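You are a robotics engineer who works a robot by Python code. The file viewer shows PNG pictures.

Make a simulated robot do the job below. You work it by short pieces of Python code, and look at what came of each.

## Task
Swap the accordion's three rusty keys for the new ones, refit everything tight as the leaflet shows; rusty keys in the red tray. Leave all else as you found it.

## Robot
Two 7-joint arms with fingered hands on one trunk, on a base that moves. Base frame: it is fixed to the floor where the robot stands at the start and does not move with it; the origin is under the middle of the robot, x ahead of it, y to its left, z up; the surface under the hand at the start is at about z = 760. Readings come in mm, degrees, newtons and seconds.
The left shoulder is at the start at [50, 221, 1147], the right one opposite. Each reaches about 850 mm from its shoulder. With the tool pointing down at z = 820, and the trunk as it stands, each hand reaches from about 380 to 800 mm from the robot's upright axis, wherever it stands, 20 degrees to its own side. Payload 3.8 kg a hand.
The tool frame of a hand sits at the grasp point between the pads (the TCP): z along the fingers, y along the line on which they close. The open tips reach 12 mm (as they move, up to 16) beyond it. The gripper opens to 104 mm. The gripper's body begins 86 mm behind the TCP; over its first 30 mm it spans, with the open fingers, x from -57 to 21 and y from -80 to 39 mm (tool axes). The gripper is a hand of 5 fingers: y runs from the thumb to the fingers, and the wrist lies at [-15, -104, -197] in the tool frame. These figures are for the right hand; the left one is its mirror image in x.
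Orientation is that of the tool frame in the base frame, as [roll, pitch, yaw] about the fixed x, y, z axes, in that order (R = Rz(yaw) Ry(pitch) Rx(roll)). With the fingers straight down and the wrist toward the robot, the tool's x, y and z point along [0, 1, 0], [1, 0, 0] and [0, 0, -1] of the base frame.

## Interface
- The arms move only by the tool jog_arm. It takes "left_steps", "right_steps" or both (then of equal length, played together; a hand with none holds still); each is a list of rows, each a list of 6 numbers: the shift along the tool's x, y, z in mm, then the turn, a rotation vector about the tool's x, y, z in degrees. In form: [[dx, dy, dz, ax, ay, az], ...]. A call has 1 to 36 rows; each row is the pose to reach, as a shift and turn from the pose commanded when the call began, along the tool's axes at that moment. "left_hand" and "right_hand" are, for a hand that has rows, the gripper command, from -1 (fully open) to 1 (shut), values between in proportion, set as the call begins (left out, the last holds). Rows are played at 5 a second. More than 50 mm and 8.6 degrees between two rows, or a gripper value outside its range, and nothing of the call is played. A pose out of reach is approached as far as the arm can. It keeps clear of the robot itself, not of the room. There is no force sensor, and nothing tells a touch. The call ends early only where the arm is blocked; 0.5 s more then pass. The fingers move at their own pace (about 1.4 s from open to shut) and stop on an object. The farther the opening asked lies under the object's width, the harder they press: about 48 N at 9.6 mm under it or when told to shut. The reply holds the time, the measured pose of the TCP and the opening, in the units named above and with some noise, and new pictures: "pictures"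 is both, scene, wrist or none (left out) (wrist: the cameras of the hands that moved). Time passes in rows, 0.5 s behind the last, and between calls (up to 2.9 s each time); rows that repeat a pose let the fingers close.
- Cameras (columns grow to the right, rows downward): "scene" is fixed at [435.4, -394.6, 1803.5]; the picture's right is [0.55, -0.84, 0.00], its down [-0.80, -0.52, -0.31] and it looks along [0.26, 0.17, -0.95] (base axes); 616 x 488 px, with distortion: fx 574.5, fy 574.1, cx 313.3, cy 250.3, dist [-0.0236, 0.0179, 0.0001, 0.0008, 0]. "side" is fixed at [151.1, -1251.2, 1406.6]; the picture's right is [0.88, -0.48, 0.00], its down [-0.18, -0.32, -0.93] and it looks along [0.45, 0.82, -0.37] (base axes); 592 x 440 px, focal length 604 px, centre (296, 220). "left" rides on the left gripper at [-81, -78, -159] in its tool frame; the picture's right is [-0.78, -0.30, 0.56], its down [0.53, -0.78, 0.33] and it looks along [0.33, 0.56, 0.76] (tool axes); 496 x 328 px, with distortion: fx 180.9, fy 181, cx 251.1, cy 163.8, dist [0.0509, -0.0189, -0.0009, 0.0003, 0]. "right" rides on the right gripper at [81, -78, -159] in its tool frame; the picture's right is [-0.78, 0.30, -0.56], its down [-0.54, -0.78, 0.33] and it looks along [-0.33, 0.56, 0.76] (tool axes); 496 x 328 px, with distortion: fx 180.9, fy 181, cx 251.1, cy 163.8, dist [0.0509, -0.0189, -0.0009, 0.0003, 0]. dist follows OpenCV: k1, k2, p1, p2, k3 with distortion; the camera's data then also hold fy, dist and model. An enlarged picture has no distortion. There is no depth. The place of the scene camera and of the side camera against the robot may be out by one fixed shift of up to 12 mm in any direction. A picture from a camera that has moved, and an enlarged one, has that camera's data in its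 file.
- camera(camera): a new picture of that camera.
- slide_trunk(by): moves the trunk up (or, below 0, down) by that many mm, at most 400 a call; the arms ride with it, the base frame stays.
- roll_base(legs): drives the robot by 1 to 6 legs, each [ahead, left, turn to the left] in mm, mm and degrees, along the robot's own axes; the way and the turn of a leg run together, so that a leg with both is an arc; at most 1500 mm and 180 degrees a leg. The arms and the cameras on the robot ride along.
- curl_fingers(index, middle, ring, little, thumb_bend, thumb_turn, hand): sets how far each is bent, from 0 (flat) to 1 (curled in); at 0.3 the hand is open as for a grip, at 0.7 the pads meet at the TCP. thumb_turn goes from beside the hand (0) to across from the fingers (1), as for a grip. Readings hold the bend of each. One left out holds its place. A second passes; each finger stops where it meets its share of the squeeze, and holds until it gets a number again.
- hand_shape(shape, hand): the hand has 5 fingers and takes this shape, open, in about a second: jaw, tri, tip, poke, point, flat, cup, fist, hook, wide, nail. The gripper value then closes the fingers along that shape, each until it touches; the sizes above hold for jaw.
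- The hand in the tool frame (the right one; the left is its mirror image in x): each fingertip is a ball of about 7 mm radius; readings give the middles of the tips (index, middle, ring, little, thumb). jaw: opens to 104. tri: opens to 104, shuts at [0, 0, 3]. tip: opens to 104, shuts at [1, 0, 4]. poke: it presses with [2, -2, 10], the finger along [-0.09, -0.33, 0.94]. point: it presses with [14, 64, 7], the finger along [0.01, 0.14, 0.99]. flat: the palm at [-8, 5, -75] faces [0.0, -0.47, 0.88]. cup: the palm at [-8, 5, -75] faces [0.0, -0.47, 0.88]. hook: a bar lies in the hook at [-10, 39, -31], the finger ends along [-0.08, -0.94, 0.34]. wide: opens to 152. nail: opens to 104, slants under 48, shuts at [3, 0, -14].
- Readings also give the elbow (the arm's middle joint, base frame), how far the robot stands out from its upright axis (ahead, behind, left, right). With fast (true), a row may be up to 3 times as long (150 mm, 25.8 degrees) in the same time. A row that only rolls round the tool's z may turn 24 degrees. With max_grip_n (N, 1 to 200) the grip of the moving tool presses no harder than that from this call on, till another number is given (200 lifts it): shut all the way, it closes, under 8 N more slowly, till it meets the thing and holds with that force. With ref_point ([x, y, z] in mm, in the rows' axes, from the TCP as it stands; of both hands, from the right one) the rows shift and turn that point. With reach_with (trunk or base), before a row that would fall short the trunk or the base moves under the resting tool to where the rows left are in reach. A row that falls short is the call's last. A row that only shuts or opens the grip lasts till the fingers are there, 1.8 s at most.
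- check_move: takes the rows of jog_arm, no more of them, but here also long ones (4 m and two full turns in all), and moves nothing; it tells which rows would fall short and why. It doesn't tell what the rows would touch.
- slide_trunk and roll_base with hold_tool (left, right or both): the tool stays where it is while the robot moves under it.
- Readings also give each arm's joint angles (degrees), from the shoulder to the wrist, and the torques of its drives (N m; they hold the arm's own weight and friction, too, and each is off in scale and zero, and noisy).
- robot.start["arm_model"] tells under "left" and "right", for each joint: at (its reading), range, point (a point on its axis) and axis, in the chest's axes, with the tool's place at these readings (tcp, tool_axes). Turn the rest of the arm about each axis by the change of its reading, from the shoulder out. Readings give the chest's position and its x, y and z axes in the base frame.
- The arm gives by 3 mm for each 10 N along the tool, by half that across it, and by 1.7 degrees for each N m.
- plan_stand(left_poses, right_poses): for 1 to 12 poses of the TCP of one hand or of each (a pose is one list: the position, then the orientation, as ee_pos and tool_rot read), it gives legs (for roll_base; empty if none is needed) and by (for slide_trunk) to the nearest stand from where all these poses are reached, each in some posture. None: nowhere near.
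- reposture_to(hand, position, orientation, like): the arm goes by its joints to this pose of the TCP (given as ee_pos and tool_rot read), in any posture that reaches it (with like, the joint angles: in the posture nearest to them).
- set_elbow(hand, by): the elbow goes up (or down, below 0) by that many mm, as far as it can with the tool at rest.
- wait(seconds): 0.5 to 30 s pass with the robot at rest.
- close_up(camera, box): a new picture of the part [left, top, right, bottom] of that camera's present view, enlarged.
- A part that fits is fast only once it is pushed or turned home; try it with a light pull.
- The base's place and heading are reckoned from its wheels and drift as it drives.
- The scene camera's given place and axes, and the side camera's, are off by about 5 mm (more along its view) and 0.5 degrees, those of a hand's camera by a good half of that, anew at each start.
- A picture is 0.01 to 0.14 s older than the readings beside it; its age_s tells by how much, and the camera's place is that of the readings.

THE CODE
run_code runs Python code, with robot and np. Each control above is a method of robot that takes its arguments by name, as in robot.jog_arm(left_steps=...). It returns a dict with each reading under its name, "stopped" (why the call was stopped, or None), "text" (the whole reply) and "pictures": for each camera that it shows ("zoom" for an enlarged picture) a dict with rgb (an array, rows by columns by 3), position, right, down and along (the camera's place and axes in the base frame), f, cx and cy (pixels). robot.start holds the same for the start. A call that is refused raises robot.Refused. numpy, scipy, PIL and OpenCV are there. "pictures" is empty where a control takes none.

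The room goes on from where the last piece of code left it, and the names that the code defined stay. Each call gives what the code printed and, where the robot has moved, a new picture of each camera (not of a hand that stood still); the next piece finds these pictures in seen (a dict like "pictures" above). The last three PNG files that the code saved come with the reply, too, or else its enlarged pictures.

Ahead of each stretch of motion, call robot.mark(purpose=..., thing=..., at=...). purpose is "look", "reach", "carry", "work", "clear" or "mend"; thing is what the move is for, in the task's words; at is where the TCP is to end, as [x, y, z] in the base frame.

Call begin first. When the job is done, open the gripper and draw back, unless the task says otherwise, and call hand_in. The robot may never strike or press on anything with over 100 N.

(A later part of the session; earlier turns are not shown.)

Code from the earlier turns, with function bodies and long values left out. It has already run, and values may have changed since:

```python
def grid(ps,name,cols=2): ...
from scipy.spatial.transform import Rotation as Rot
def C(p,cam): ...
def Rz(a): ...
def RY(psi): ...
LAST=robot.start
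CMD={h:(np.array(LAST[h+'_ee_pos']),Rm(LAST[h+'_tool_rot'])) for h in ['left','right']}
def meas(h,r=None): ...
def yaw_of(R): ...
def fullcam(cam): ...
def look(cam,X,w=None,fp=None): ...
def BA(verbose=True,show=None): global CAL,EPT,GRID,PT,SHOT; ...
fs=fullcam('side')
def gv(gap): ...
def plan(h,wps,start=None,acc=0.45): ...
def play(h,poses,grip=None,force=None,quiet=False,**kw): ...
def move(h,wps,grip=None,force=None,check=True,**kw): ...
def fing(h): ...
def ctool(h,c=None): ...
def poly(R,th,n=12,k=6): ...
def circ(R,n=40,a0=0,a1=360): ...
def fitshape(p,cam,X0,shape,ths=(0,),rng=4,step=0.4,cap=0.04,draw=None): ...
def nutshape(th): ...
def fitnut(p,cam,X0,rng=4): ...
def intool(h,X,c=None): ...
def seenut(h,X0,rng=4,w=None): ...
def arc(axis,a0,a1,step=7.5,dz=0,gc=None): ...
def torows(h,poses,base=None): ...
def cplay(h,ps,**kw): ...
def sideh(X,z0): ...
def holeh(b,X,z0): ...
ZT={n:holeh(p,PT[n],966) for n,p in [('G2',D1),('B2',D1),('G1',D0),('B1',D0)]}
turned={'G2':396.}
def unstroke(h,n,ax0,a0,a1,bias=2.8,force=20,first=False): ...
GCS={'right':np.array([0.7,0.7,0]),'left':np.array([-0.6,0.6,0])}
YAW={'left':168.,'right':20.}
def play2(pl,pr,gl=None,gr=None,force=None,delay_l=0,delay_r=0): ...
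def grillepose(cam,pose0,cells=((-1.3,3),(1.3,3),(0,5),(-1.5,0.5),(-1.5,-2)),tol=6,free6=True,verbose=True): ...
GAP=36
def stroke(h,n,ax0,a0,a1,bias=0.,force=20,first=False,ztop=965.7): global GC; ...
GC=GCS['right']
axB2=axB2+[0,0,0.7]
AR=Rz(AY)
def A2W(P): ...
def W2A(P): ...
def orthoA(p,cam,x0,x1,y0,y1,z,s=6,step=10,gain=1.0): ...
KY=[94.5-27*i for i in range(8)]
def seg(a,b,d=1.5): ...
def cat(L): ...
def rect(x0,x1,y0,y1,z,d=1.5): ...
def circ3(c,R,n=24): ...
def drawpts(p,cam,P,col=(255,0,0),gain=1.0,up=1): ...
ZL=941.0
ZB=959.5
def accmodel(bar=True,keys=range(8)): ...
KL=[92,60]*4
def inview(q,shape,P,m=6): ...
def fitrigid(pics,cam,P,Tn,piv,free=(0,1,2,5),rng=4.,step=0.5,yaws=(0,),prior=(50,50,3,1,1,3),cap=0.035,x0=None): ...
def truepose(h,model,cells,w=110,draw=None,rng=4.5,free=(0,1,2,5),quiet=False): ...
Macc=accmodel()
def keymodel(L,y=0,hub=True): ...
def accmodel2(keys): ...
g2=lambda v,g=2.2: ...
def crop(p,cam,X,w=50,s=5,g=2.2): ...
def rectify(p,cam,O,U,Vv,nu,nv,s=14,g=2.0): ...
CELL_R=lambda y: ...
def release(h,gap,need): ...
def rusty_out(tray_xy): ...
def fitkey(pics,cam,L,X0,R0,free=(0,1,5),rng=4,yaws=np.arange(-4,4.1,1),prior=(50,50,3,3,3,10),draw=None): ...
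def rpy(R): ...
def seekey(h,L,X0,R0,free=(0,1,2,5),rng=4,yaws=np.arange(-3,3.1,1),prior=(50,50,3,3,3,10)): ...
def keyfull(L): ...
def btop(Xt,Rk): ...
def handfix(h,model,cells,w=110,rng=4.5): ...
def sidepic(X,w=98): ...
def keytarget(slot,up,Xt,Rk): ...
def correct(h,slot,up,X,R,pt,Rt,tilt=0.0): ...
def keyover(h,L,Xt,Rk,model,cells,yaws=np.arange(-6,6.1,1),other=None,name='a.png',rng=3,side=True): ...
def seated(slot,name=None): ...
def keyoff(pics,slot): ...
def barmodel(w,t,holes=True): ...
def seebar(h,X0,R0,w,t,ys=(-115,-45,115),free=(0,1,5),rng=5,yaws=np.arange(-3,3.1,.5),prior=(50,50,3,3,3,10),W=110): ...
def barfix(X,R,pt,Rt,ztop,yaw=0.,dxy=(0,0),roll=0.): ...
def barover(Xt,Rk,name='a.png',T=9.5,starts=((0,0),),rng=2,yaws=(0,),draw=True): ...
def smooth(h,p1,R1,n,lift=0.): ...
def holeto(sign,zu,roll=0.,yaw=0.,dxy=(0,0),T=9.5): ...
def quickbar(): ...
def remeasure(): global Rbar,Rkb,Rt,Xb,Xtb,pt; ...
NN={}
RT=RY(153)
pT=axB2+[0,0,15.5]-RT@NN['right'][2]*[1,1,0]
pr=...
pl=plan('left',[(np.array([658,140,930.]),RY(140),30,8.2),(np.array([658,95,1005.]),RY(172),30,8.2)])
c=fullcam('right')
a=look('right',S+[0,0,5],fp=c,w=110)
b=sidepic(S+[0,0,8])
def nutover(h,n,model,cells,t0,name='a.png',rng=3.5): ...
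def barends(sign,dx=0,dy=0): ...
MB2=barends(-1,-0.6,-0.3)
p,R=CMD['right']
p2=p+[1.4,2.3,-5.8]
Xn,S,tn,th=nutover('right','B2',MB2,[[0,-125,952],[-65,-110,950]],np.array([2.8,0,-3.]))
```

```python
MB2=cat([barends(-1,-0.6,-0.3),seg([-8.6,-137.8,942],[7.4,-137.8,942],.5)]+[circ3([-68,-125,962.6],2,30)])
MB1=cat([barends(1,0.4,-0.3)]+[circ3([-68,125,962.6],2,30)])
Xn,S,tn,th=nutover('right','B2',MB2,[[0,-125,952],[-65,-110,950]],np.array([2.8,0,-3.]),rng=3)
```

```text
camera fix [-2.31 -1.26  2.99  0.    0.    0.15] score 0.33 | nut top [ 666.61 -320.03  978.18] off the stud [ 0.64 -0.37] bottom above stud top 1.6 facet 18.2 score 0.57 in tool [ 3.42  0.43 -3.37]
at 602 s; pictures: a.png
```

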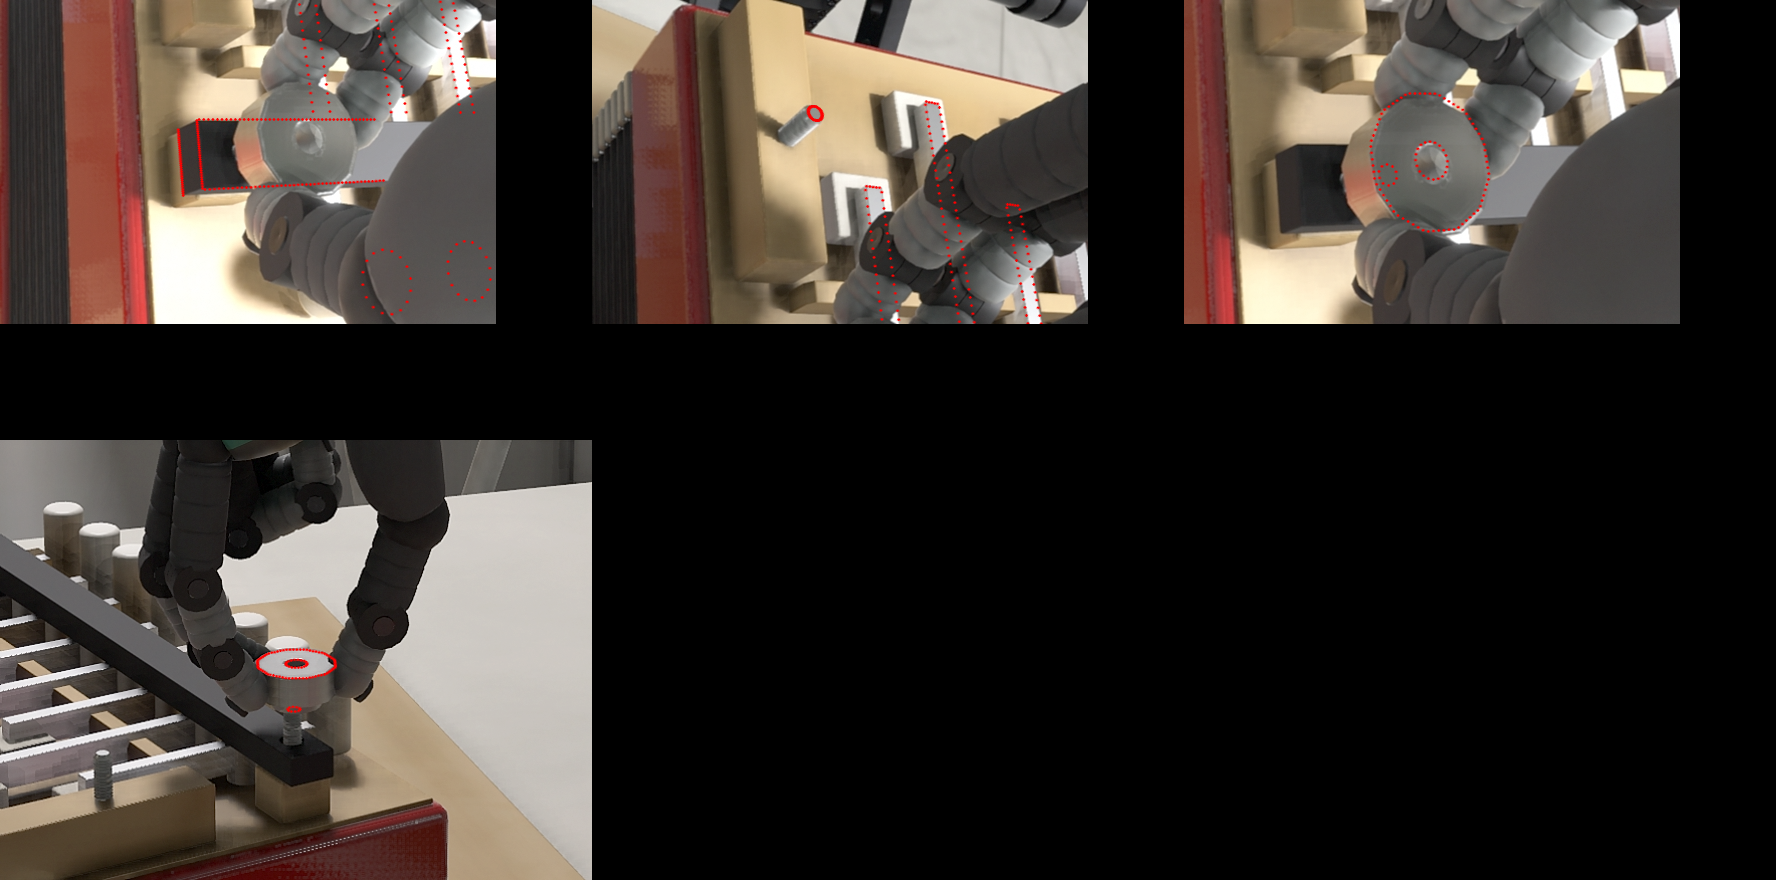

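```python
p,R=CMD['right'];p2=p+[-0.5,0.3,0]
robot.mark(purpose='work',thing='bar nut (right)',at=list(p2+[0,0,-9.3]))
move('right',[(p2+[0,0,-1.5],R,2),(p2+[0,0,-9.3],R,2.7)])
b=look('side',PT['B2'],fp=fs);z=holeh(b,PT['B2'],970.5);print('hole height',z,'rise',None if z is None else z-ZT['B2'])
pt,Rt=ctool('right');N=seenut('right',pt+Rt@[3.3,0.3,-3.3],rng=3)
grid([b['rgb'],N[3]],'a.png',2);fing('right')
```

```text
right pos [ 666.3 -316.1  972.1] yaw 153.20 err [2.41 0.42 3.65] [0.13 0.04 0.2 ] gap 17.4 stopped None t 603.0
hole height None rise None
nut [ 665.26 -318.39  975.38] facet 21.3 score 0.37 in tool [ 1.67  0.51 -3.29]
right tri tips [[9.1, 15.0, 2.7], [-8.9, 11.1, 3.1], [-25.1, -4.4, -66.3], [-36.6, -5.6, -70.6], [0.3, -17.1, 1.7]] bend [0.64, 0.67, 1.0, 1.0, 0.62, 1.0] elbow [470.6, -459.1, 1181.0] q [107.5, 40.3, -104.5, 66.1, 130.3, -108.7, -124.8] tau [9.87, -0.6, 2.98, -1.46, -0.46, -0.02, -0.05]
at 603 s; pictures: scene, right, side, a.png
```

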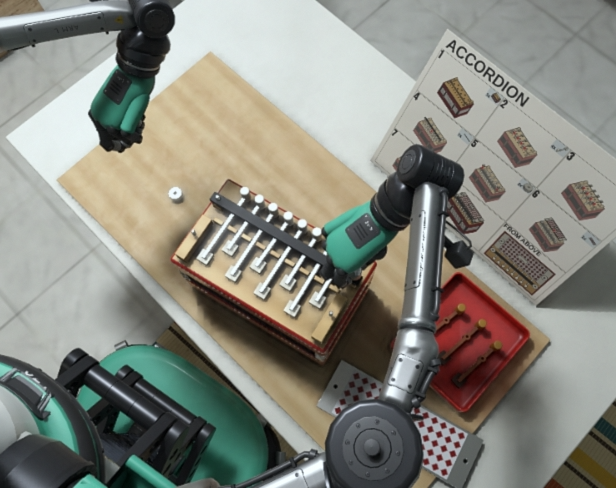

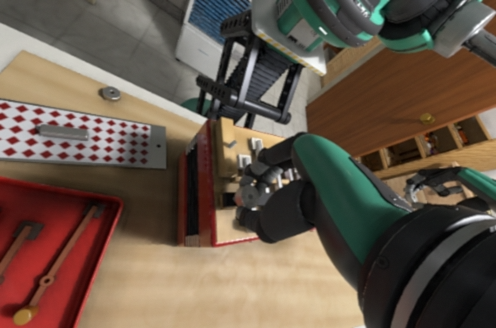

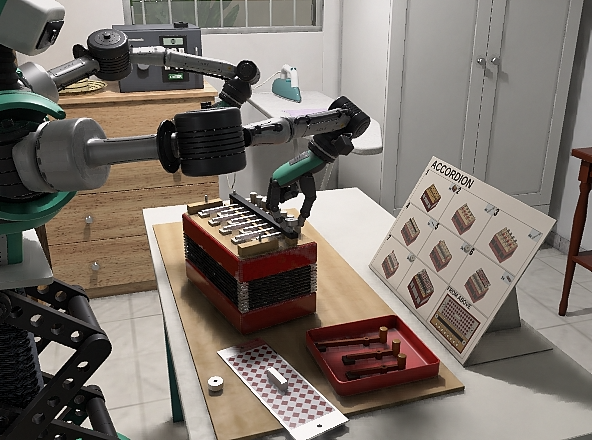

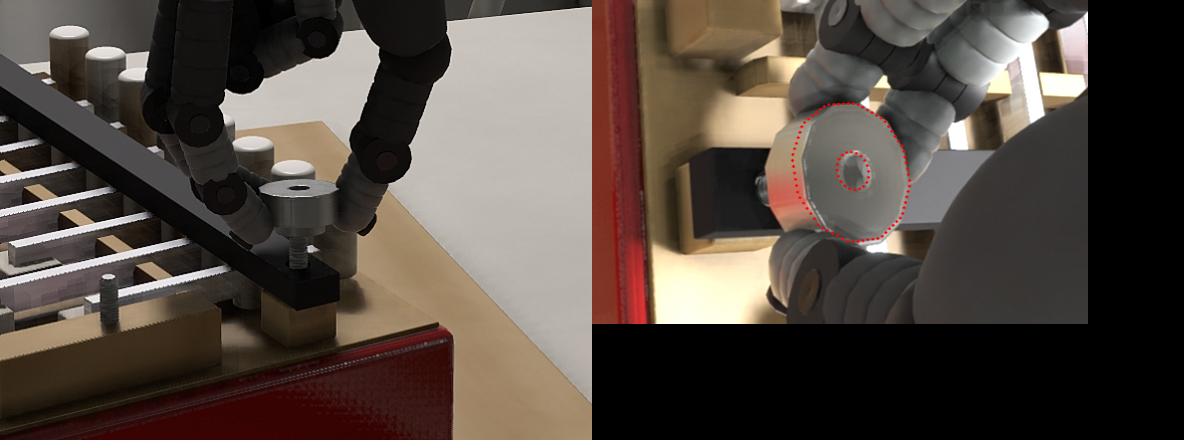

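```python
def camfix(h,model,cells,rng=3):
    c=fullcam(h);pics=[look(h,A2W(x),fp=c,w=100) for x in cells];P=A2W(model[0]);Tn=model[1]@AR.T
    p,R=ctool(h,c);x,s,fn,Rr=fitrigid(pics,h,P,Tn,p.copy(),free=(0,1,2,5),rng=rng,prior=(50,50,1.5,1,1,.7))
    pt=p-Rr.T@x[:3];Rt=Rr.T@R
    def fix(pic):
        q=C(pic,h);q['position']=p+Rr.T@(q['position']-p-x[:3])
        for k in ['right','down','along']: q[k]=Rr.T@q[k]
        q['cam']='id';return q
    print('camera fix',x,'score %.2f'%s,'TCP',pt,'true-cmd',pt-CMD[h][0])
    return pt,Rt,(lambda X,w=83: fix(look(h,fn(X),fp=c,w=w))),[fix(q) for q in pics]
pt,Rt,lf,pics=camfix('right',MB2,[[0,-125,952],[-65,-110,950]])
a=lf(S+[0,0,8],w=60);b=sidepic(S+[0,0,6],w=50)
ring=np.r_[S+circ3([0,0,0],2,12)[0],S+circ3([0,0,-10.8],3,16)[0],S+circ3([0,0,14],3.4,16)[0],S+circ3([0,0,14],12.7,36)[0],S+circ3([0,0,0],7,24)[0]]
grid([drawpts(a,'id',ring,gain=1.3,up=1.8),drawpts(b,'side',ring,gain=1.5,up=1.5)],'a.png',2)
```

```text
camera fix [-1.38 -1.99  1.49  0.    0.    0.21] score 0.34 TCP [ 667.84 -315.13  970.6 ] true-cmd [3.95 1.39 2.14]
at 603 s; pictures: a.png
```

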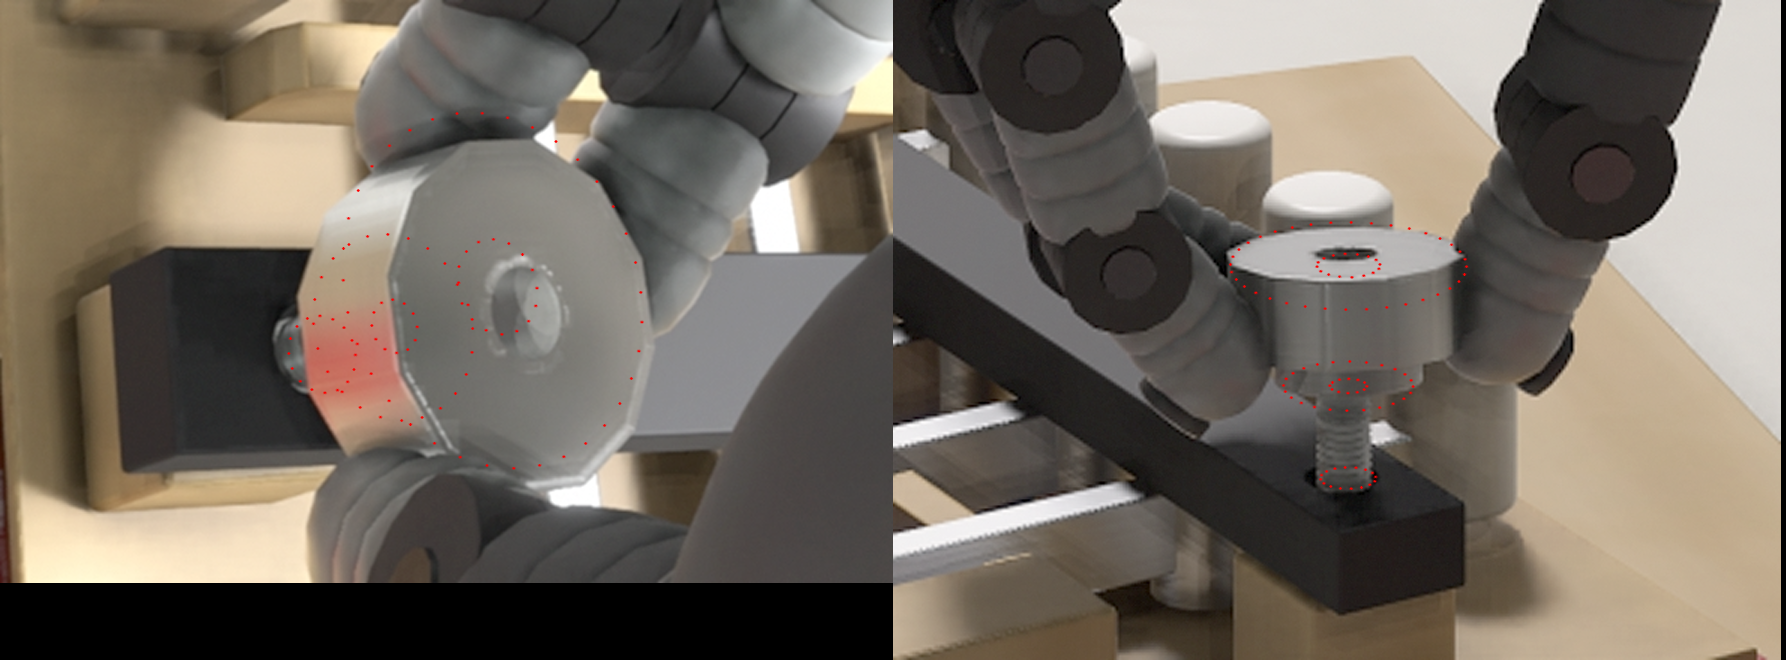

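```python
def nut6(a,b,X0,tilts=((0,0),(-8,4)),name='a.png',extra=()):
    res=[]
    for th in (0,10,20):
      for tl in tilts:
        Pn,Tt=nutshape(th);Pn=np.c_[Pn[:,:2],np.zeros(len(Pn))];Tt=np.c_[Tt[:,:2],np.zeros(len(Tt))]
        R0=Rot.from_euler('xy',tl,degrees=True).as_matrix()
        x,s,fn,Rr=fitrigid([a,b],'id',X0+Pn@R0.T,Tt@R0.T,X0.copy(),free=(0,1,2,3,4,5),prior=(50,50,50,30,30,60),rng=2.5)
        res.append((s,X0+x[:3],Rr@R0@Rz(th)))
    s,X,R=max(res,key=lambda r:r[0]);Pn,Tt=nutshape(0);Pn=np.c_[Pn[:,:2],np.zeros(len(Pn))]
    foot=X-14*R[:,2]
    print('nut top',X,'axis',R[:,2],'tilt %.1f'%np.degrees(np.arccos(R[2,2])),'| top off stud',(X-S)[:2],'foot off stud',foot-S,'score %.2f'%s)
    Pw=np.r_[X+Pn@R.T,X+circ3([0,0,-14],7.5,24)[0]@R.T,S+circ3([0,0,-10.8],3,16)[0]]
    grid([drawpts(a,'id',Pw,gain=1.3,up=1.6),drawpts(b,'side',Pw,gain=1.5,up=1.4)]+list(extra),name,2)
    return X,R,foot
b=sidepic(S+[0,0,6],w=98)
Xn,Rn,foot=nut6(a,b,S+[1.2,2.2,14.5])
```

```text
nut top [ 667.55 -317.3   976.65] axis [0.05 0.13 0.99] tilt 7.9 | top off stud [1.58 2.36] foot off stud [0.87 0.59 0.18] score 0.66
at 603 s; pictures: a.png
```

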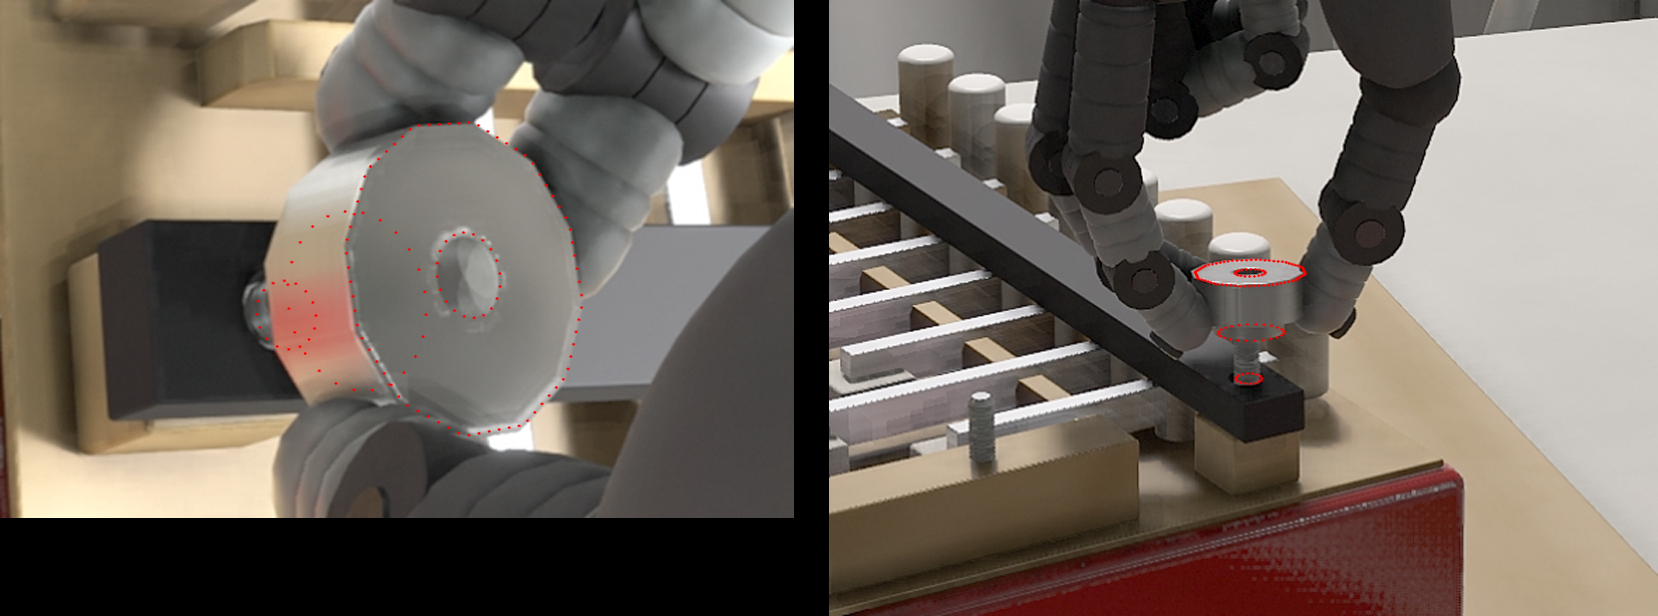

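```python
p,R=CMD['right']
robot.mark(purpose='work',thing='bar nut (right)',at=list(p+[-2.0,-2.4,2.2]))
cplay('right',[(p+[-0.3,-0.4,2.2],R),(p+[-1.0,-1.3,2.4],R),(p+[-1.6,-2.0,2.3],R),(p+[-2.0,-2.4,2.2],R)])
pt,Rt,lf,pics=camfix('right',MB2,[[0,-125,952],[-65,-110,950]])
a=lf(S+[0,0,8],w=60);b=sidepic(S+[0,0,6],w=98)
Xn,Rn,foot=nut6(a,b,S+[0,0,13],tilts=((0,0),(-6,3)));fing('right')
```

```text
right pos [ 664.8 -319.1  970. ] yaw 153.20 err [ 2.91 -0.18 -0.65] [0.18 0.13 0.2 ] gap 16.9 stopped None t 603.9
camera fix [-3.81 -1.61  2.01  0.    0.    0.21] score 0.35 TCP [ 666.47 -318.03  968.15] true-cmd [ 4.58  0.9  -2.5 ]
nut top [ 665.46 -320.94  973.05] axis [-0.   -0.01  1.  ] tilt 0.6 | top off stud [-0.51 -1.28] foot off stud [-0.48 -1.14 -3.55] score 0.64
right tri tips [[9.5, 15.6, 4.0], [-8.9, 11.1, 3.1], [-25.1, -4.4, -66.3], [-36.6, -5.6, -70.6], [0.3, -17.1, 1.7]] bend [0.64, 0.67, 1.0, 1.0, 0.62, 1.0] elbow [473.3, -462.0, 1179.6] q [107.4, 41.0, -104.5, 66.9, 130.1, -108.6, -124.7] tau [13.95, 1.13, 5.08, -1.88, -0.31, -0.94, 0.19]
at 604 s; pictures: scene, right, side, a.png
```

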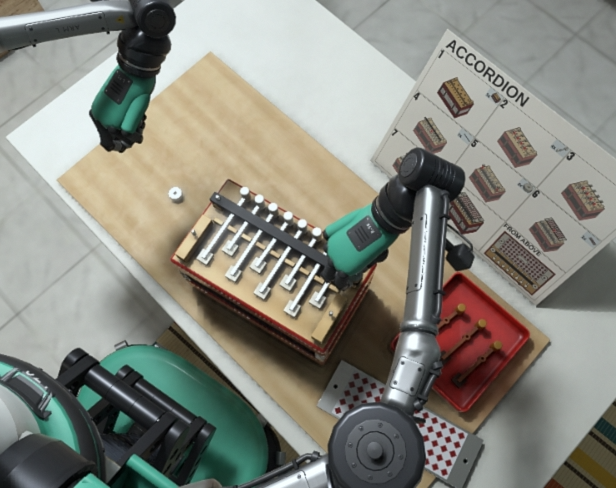

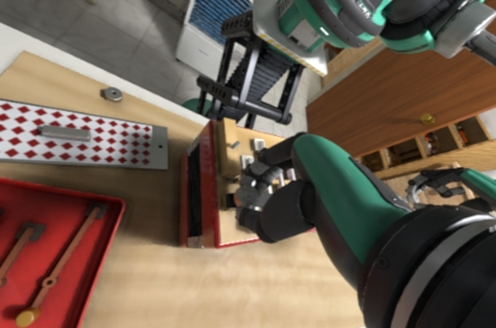

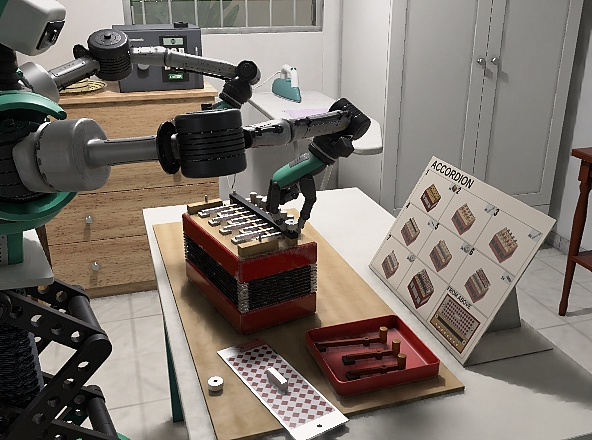

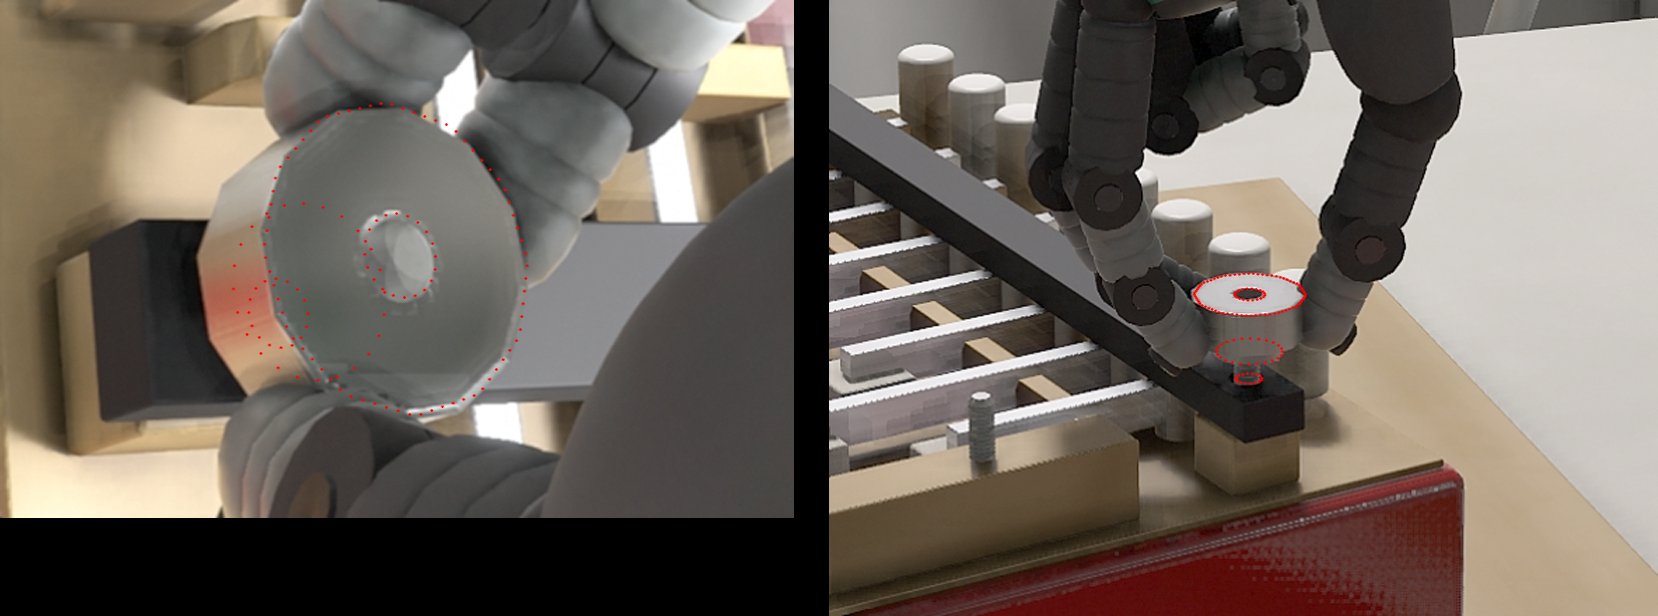

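```python
p,R=CMD['right']
robot.mark(purpose='work',thing='bar nut (right)',at=list(axB2))
move('right',[(p+[0.2,0.3,-2.0],R,2)])
YAW['right']=153;turned['B2']=1440
def turnnut(h,n,ax0,a0,a1,force=20,press=0.,ztop=965.7,regrip=True):
    """one clockwise stroke with regrip; reports the nut's height before it and its facets before and after"""
    global GC
    GC=GCS[h];rise=max(0,turned[n])/360;ax=ax0+[0,0,rise];z=CMD[h][0][2]
    if regrip:
        play(h,[CMD[h]],grip=gv(GAP),quiet=True)
        Xa,tha,ta,ima=seenut(h,np.r_[PT[n][:2],ztop+rise])
        cplay(h,arc(np.r_[ax[:2],z],YAW[h],a0,step=14,dz=ax[2]-z),quiet=True);YAW[h]=a0
    X,th,t,im0=seenut(h,np.r_[PT[n][:2],ztop+rise])
    b=look('side',PT[n],fp=fs);z0=holeh(b,PT[n],966+rise)
    print('   before: rise',None if z0 is None else round(z0-ZT[n],2),'expected %.2f'%rise)
    if np.linalg.norm((t-GC)[:2])>3.2: raise RuntimeError('off centre')
    play(h,[CMD[h]],grip=1.0,force=force,quiet=True)
    ps=arc(ax,a0,a1,step=7.6,dz=(a1-a0)/360)
    if press: ps=[(q-[0,0,press*min(1,(k+1)/2)*min(1,(len(ps)-1-k)/12)],r) for k,(q,r) in enumerate(ps)]
    cplay(h,ps,quiet=True);turned[n]+=a1-a0;YAW[h]=a1
    X,th1,t,im1=seenut(h,np.r_[PT[n][:2],ztop+max(0,turned[n])/360])
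    print(n,'turned',turned[n],'facet lag %.1f'%(((th1-th-(a1-a0))+15)%30-15),'gap',LAST[h+'_finger_gap'],'t',LAST['clock'])
    return [b['rgb'],im0,im1]
ims=turnnut('right','B2',axB2,153,-95,press=1.0)
b=look('side',PT['B2'],fp=fs);grid(ims+[b],'a.png',2)
```

```text
right pos [ 664.7 -318.4  966.8] yaw 153.20 err [ 2.61  0.22 -1.85] [0.09 0.18 0.2 ] gap 16.2 stopped None t 604.6
nut [ 662.2  -320.67  969.7 ] facet 20.4 score 0.44 in tool [ 1.46  0.08 -3.18]
nut [ 662.49 -320.73  969.7 ] facet 20.6 score 0.42 in tool [0.34 1.15 1.18]
   before: rise 3.89 expected 4.00
nut [ 662.99 -322.13  969.01] facet 15.3 score 0.41 in tool [0.6  0.57 0.9 ]
B2 turned 1192 facet lag 2.7 gap 15.5 t 615.3
at 615 s; pictures: scene, right, side, a.png
```

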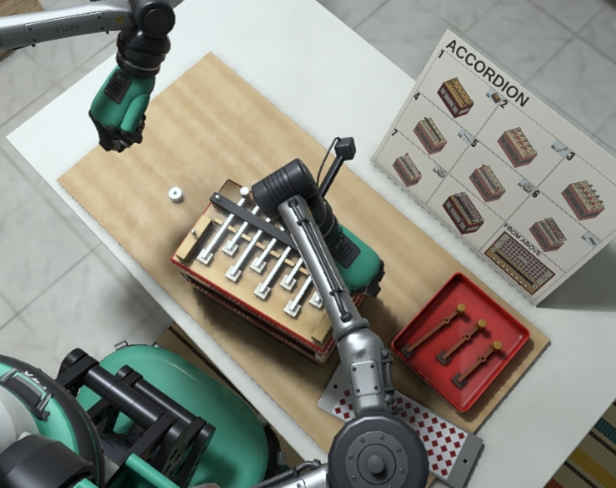

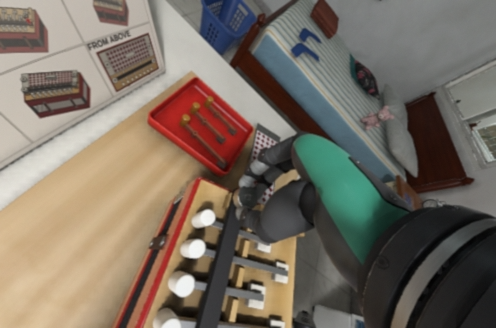

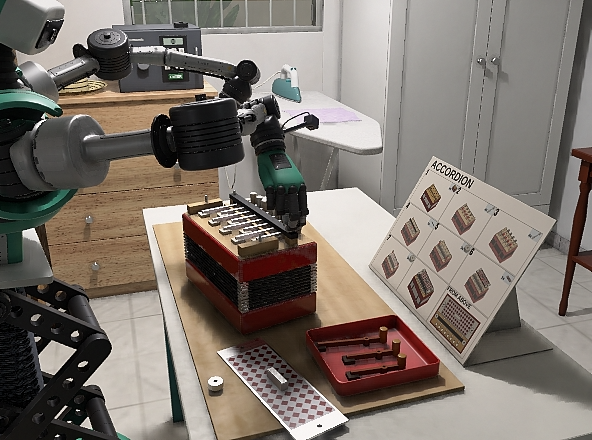

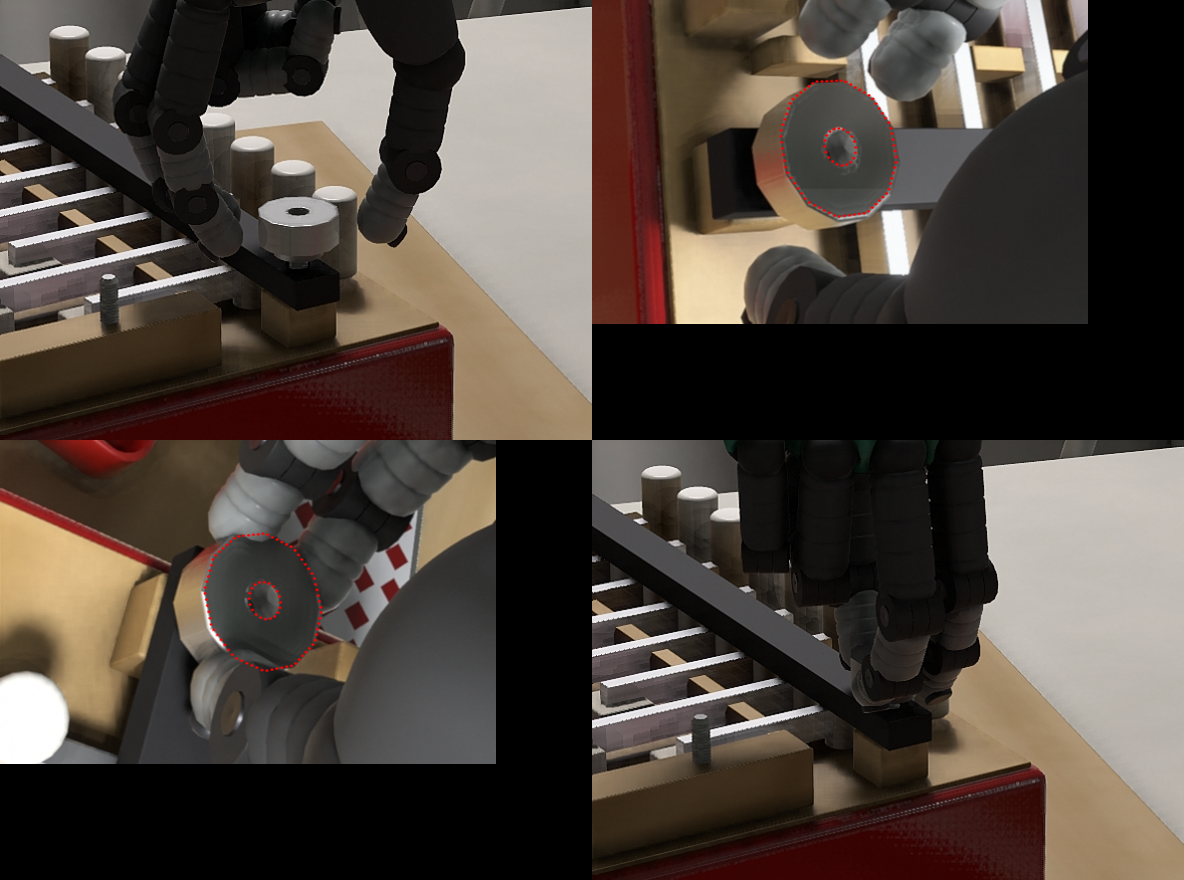

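```python
out=[]
for k in range(2): out+=turnnut('right','B2',axB2,153,-95)[:2]
grid(out,'a.png',2)
```

```text
nut [ 661.53 -320.94  969.01] facet 21.1 score 0.41 in tool [-1.38  0.5   1.8 ]
nut [ 661.72 -320.94  969.01] facet 16.1 score 0.44 in tool [-0.09  1.81  1.97]
   before: rise 3.22 expected 3.31
nut [ 663.5  -321.3   968.32] facet 13.6 score 0.41 in tool [-0.16  0.17  0.1 ]
B2 turned 944 facet lag 5.5 gap 16.8 t 629.7
nut [ 663.5  -321.23  968.32] facet 14.5 score 0.45 in tool [-0.52  0.27 -0.26]
nut [ 662.62 -320.91  968.32] facet 15.5 score 0.45 in tool [0.88 1.78 1.01]
   before: rise 2.55 expected 2.62
nut [ 664.4  -321.34  967.63] facet 5.0 score 0.39 in tool [1.38 0.06 0.05]
B2 turned 696 facet lag -2.6 gap 17.0 t 644.0
at 644 s; pictures: scene, side, a.png
```

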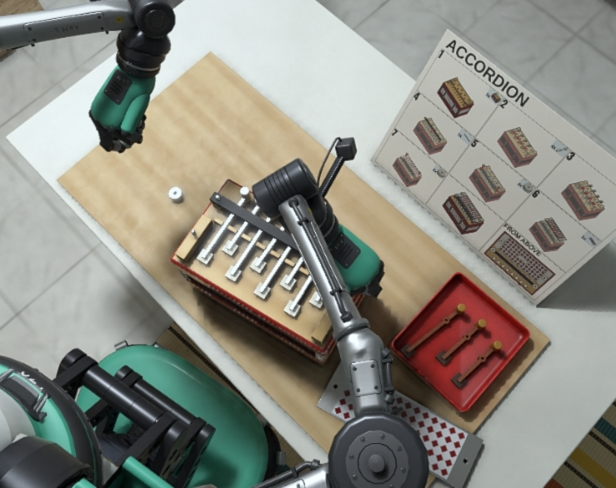

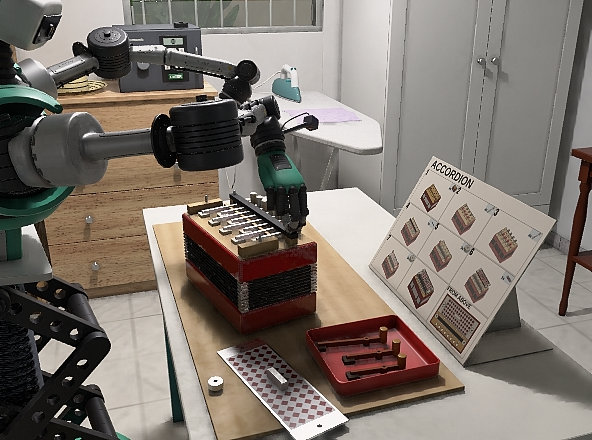

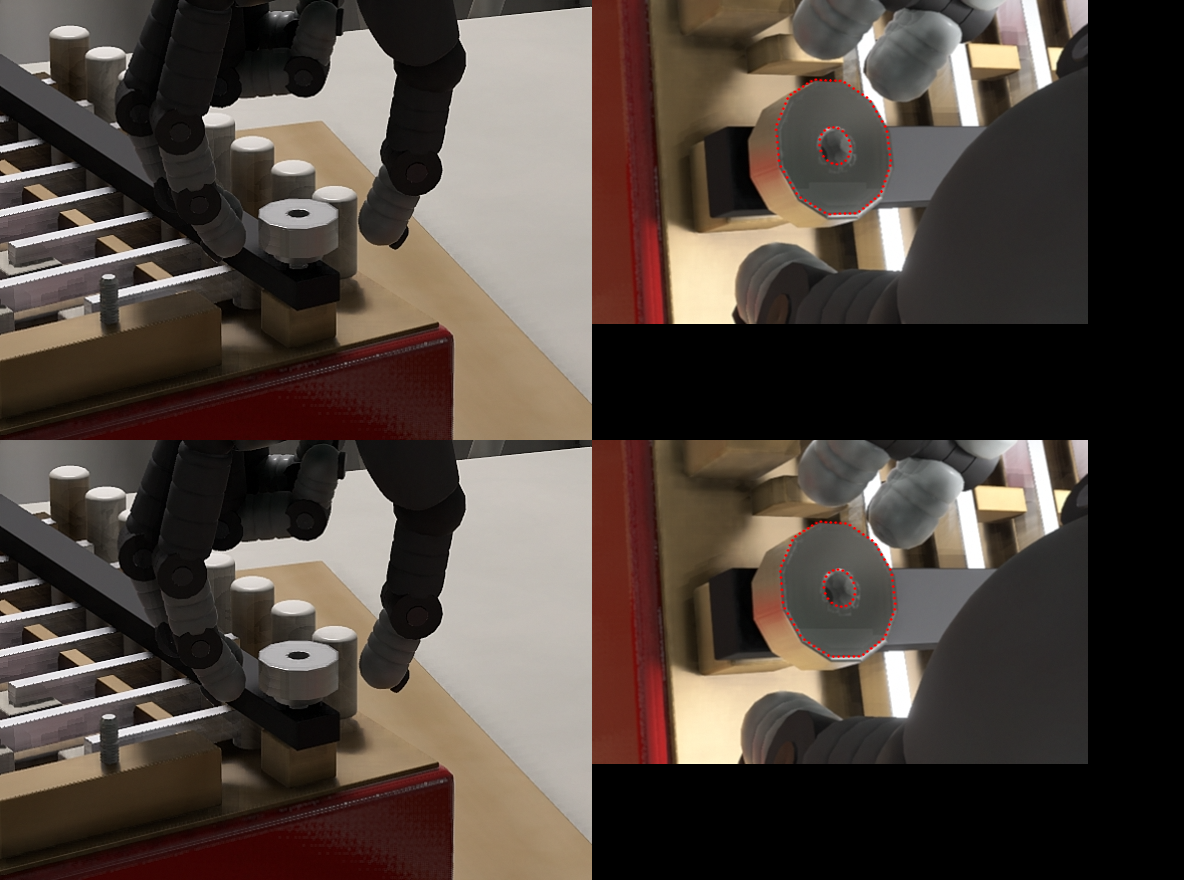

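```python
out=[]
for k in range(2): out+=turnnut('right','B2',axB2,153,-95)[:2]
grid(out,'a.png',2)
```

```text
nut [ 664.28 -323.04  967.63] facet 4.6 score 0.46 in tool [-0.04  0.66  0.9 ]
nut [ 662.18 -319.01  967.63] facet 2.4 score 0.44 in tool [0.19 1.43 1.46]
   before: rise 1.86 expected 1.93
nut [ 661.58 -322.32  966.94] facet 1.0 score 0.35 in tool [-0.83  0.36  1.14]
B2 turned 448 facet lag 6.6 gap 15.5 t 658.2
nut [ 661.55 -322.41  966.94] facet 2.2 score 0.43 in tool [-1.25  0.51  0.97]
nut [ 661.64 -320.38  966.94] facet 3.1 score 0.44 in tool [0.95 0.89 0.19]
   before: rise 1.17 expected 1.24
nut [ 664.77 -321.43  966.26] facet 22.1 score 0.39 in tool [1.03 0.05 0.53]
B2 turned 200 facet lag -3.1 gap 14.4 t 672.6
at 673 s; pictures: scene, side, a.png
```

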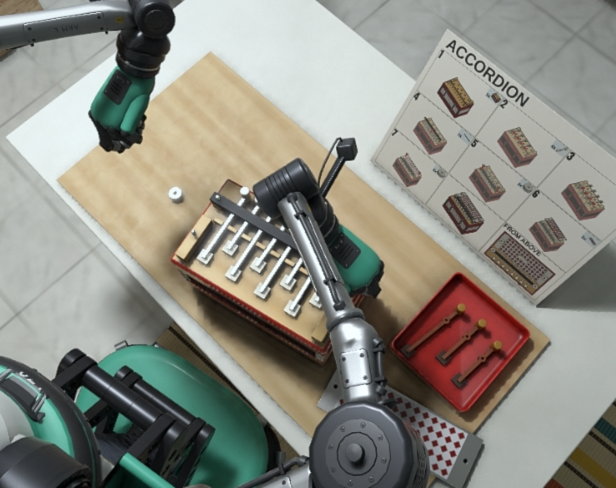

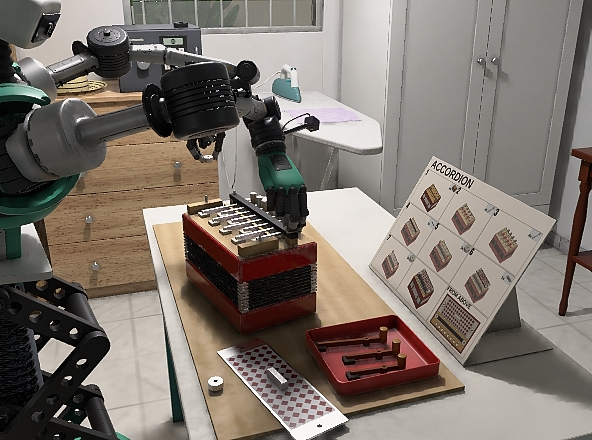

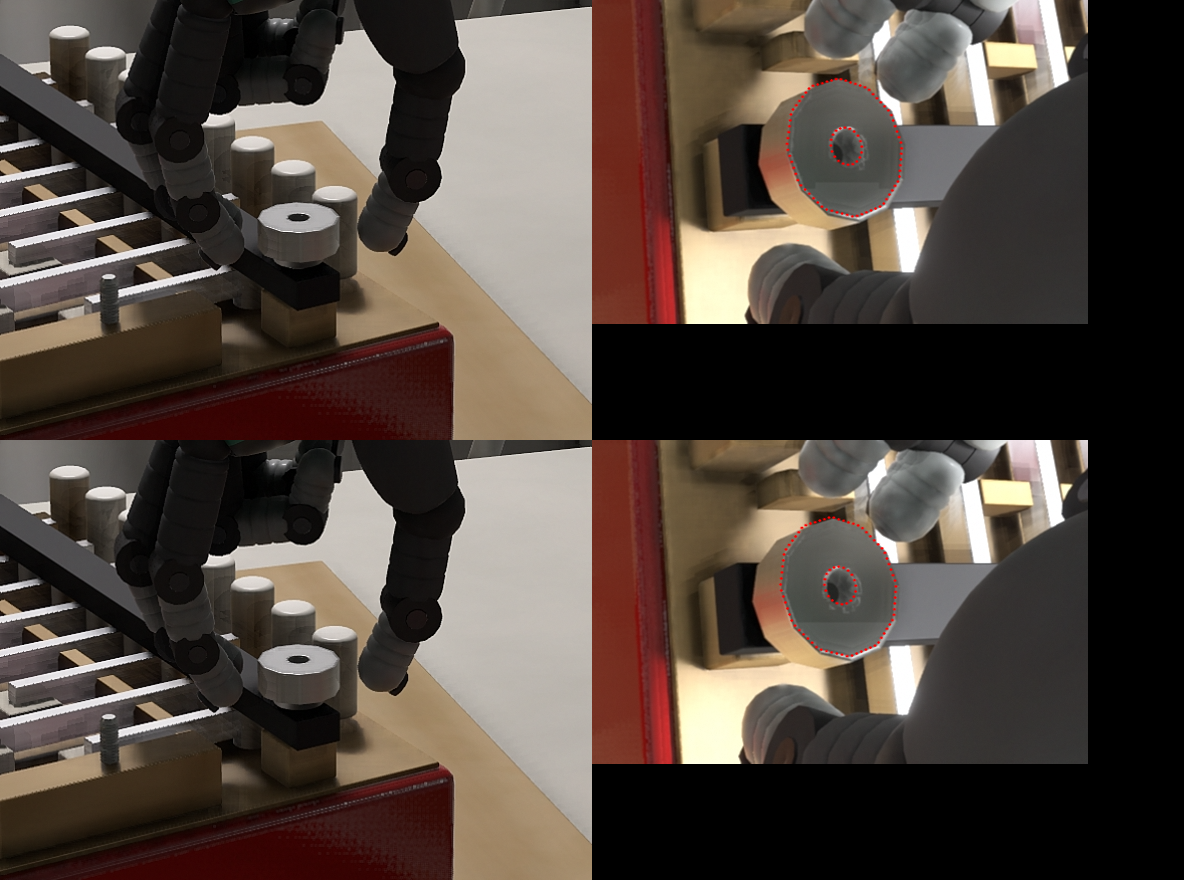

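```python
def facet(h,n,z=965.9):
    c=fullcam(h);X0=np.r_[PT[n][:2]-[2,1.5],z];a=look(h,X0,fp=c);X,th,s,im=fitnut(a,h,X0,4);return th,s,im,intool(h,X,c)
def snug(h,n,ax0,amin,step=12,nmax=6,force=None):
    """go on turning in short steps until the nut stays behind"""
    global GC
    GC=GCS[h];th0,s,im,t=facet(h,n);ims=[im];still=0
    for k in range(nmax):
        a0=YAW[h];a1=max(amin,a0-step)
        if a0-a1<5: break
        cplay(h,[(ax0-RY(a)@GC,RY(a)) for a in np.linspace(a0,a1,3)[1:]],quiet=True,force=force);YAW[h]=a1
        th,s,im,t=facet(h,n);d=(th0-th+9)%30-9;th0=th;ims.append(im);turned[n]-=d
        print('psi %.0f'%a1,'nut followed %.1f of %.1f'%(d,a0-a1),'facet %.1f score %.2f'%(th,s),'in tool',t,'yaw err %.2f'%(((yaw_of(meas(h)[1])-a1+180)%360)-180),'tau',LAST[h+'_joint torques'][4:],'gap',LAST[h+'_finger_gap'])
        if d<0.3*(a0-a1):
            still+=1
            if still>=2: break
        else: still=0
    return ims
out=turnnut('right','B2',axB2,153,0,force=22)
ims=snug('right','B2',axB2,-95,nmax=7)
grid([out[0]]+ims,'a.png',3)
```

```text
nut [ 663.06 -321.35  966.26] facet 21.8 score 0.43 in tool [-1.03  0.68  1.22]
nut [ 662.56 -318.98  966.26] facet 23.2 score 0.45 in tool [1.05 1.61 1.63]
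   before: rise 0.5 expected 0.56
nut [ 664.41 -321.62  965.83] facet 20.0 score 0.45 in tool [-0.57  0.44  1.03]
B2 turned 47 facet lag -0.2 gap 15.2 t 685.0
psi -12 nut followed 12.8 of 12.0 facet 6.7 score 0.46 in tool [-0.36  0.17  0.64] yaw err -0.10 tau [-0.93, -0.24, -0.08] gap 15.3
psi -24 nut followed 6.3 of 12.0 facet 0.4 score 0.48 in tool [-0.56  0.2   0.36] yaw err -0.10 tau [-0.62, -0.83, -0.02] gap 15.3
psi -36 nut followed 12.3 of 12.0 facet 18.1 score 0.49 in tool [-0.71  0.37  1.04] yaw err 0.20 tau [-1.03, -0.62, 0.01] gap 14.2
psi -48 nut followed 20.2 of 12.0 facet 27.9 score 0.48 in tool [ 0.73 -0.49 -0.21] yaw err 0.00 tau [-0.79, -0.09, 0.1] gap 14.4
psi -60 nut followed 3.2 of 12.0 facet 24.7 score 0.42 in tool [-0.22 -0.08 -0.17] yaw err 0.10 tau [-0.29, -0.12, 0.01] gap 14.2
psi -72 nut followed 7.2 of 12.0 facet 17.5 score 0.38 in tool [ 0.02  0.52 -0.28] yaw err 0.20 tau [-0.2, -0.2, -0.03] gap 14.7
psi -84 nut followed 20.1 of 12.0 facet 27.4 score 0.40 in tool [-0.94  0.34  1.23] yaw err 0.00 tau [0.05, -0.26, 0.05] gap 14.8
at 691 s; pictures: scene, right, side, a.png
```

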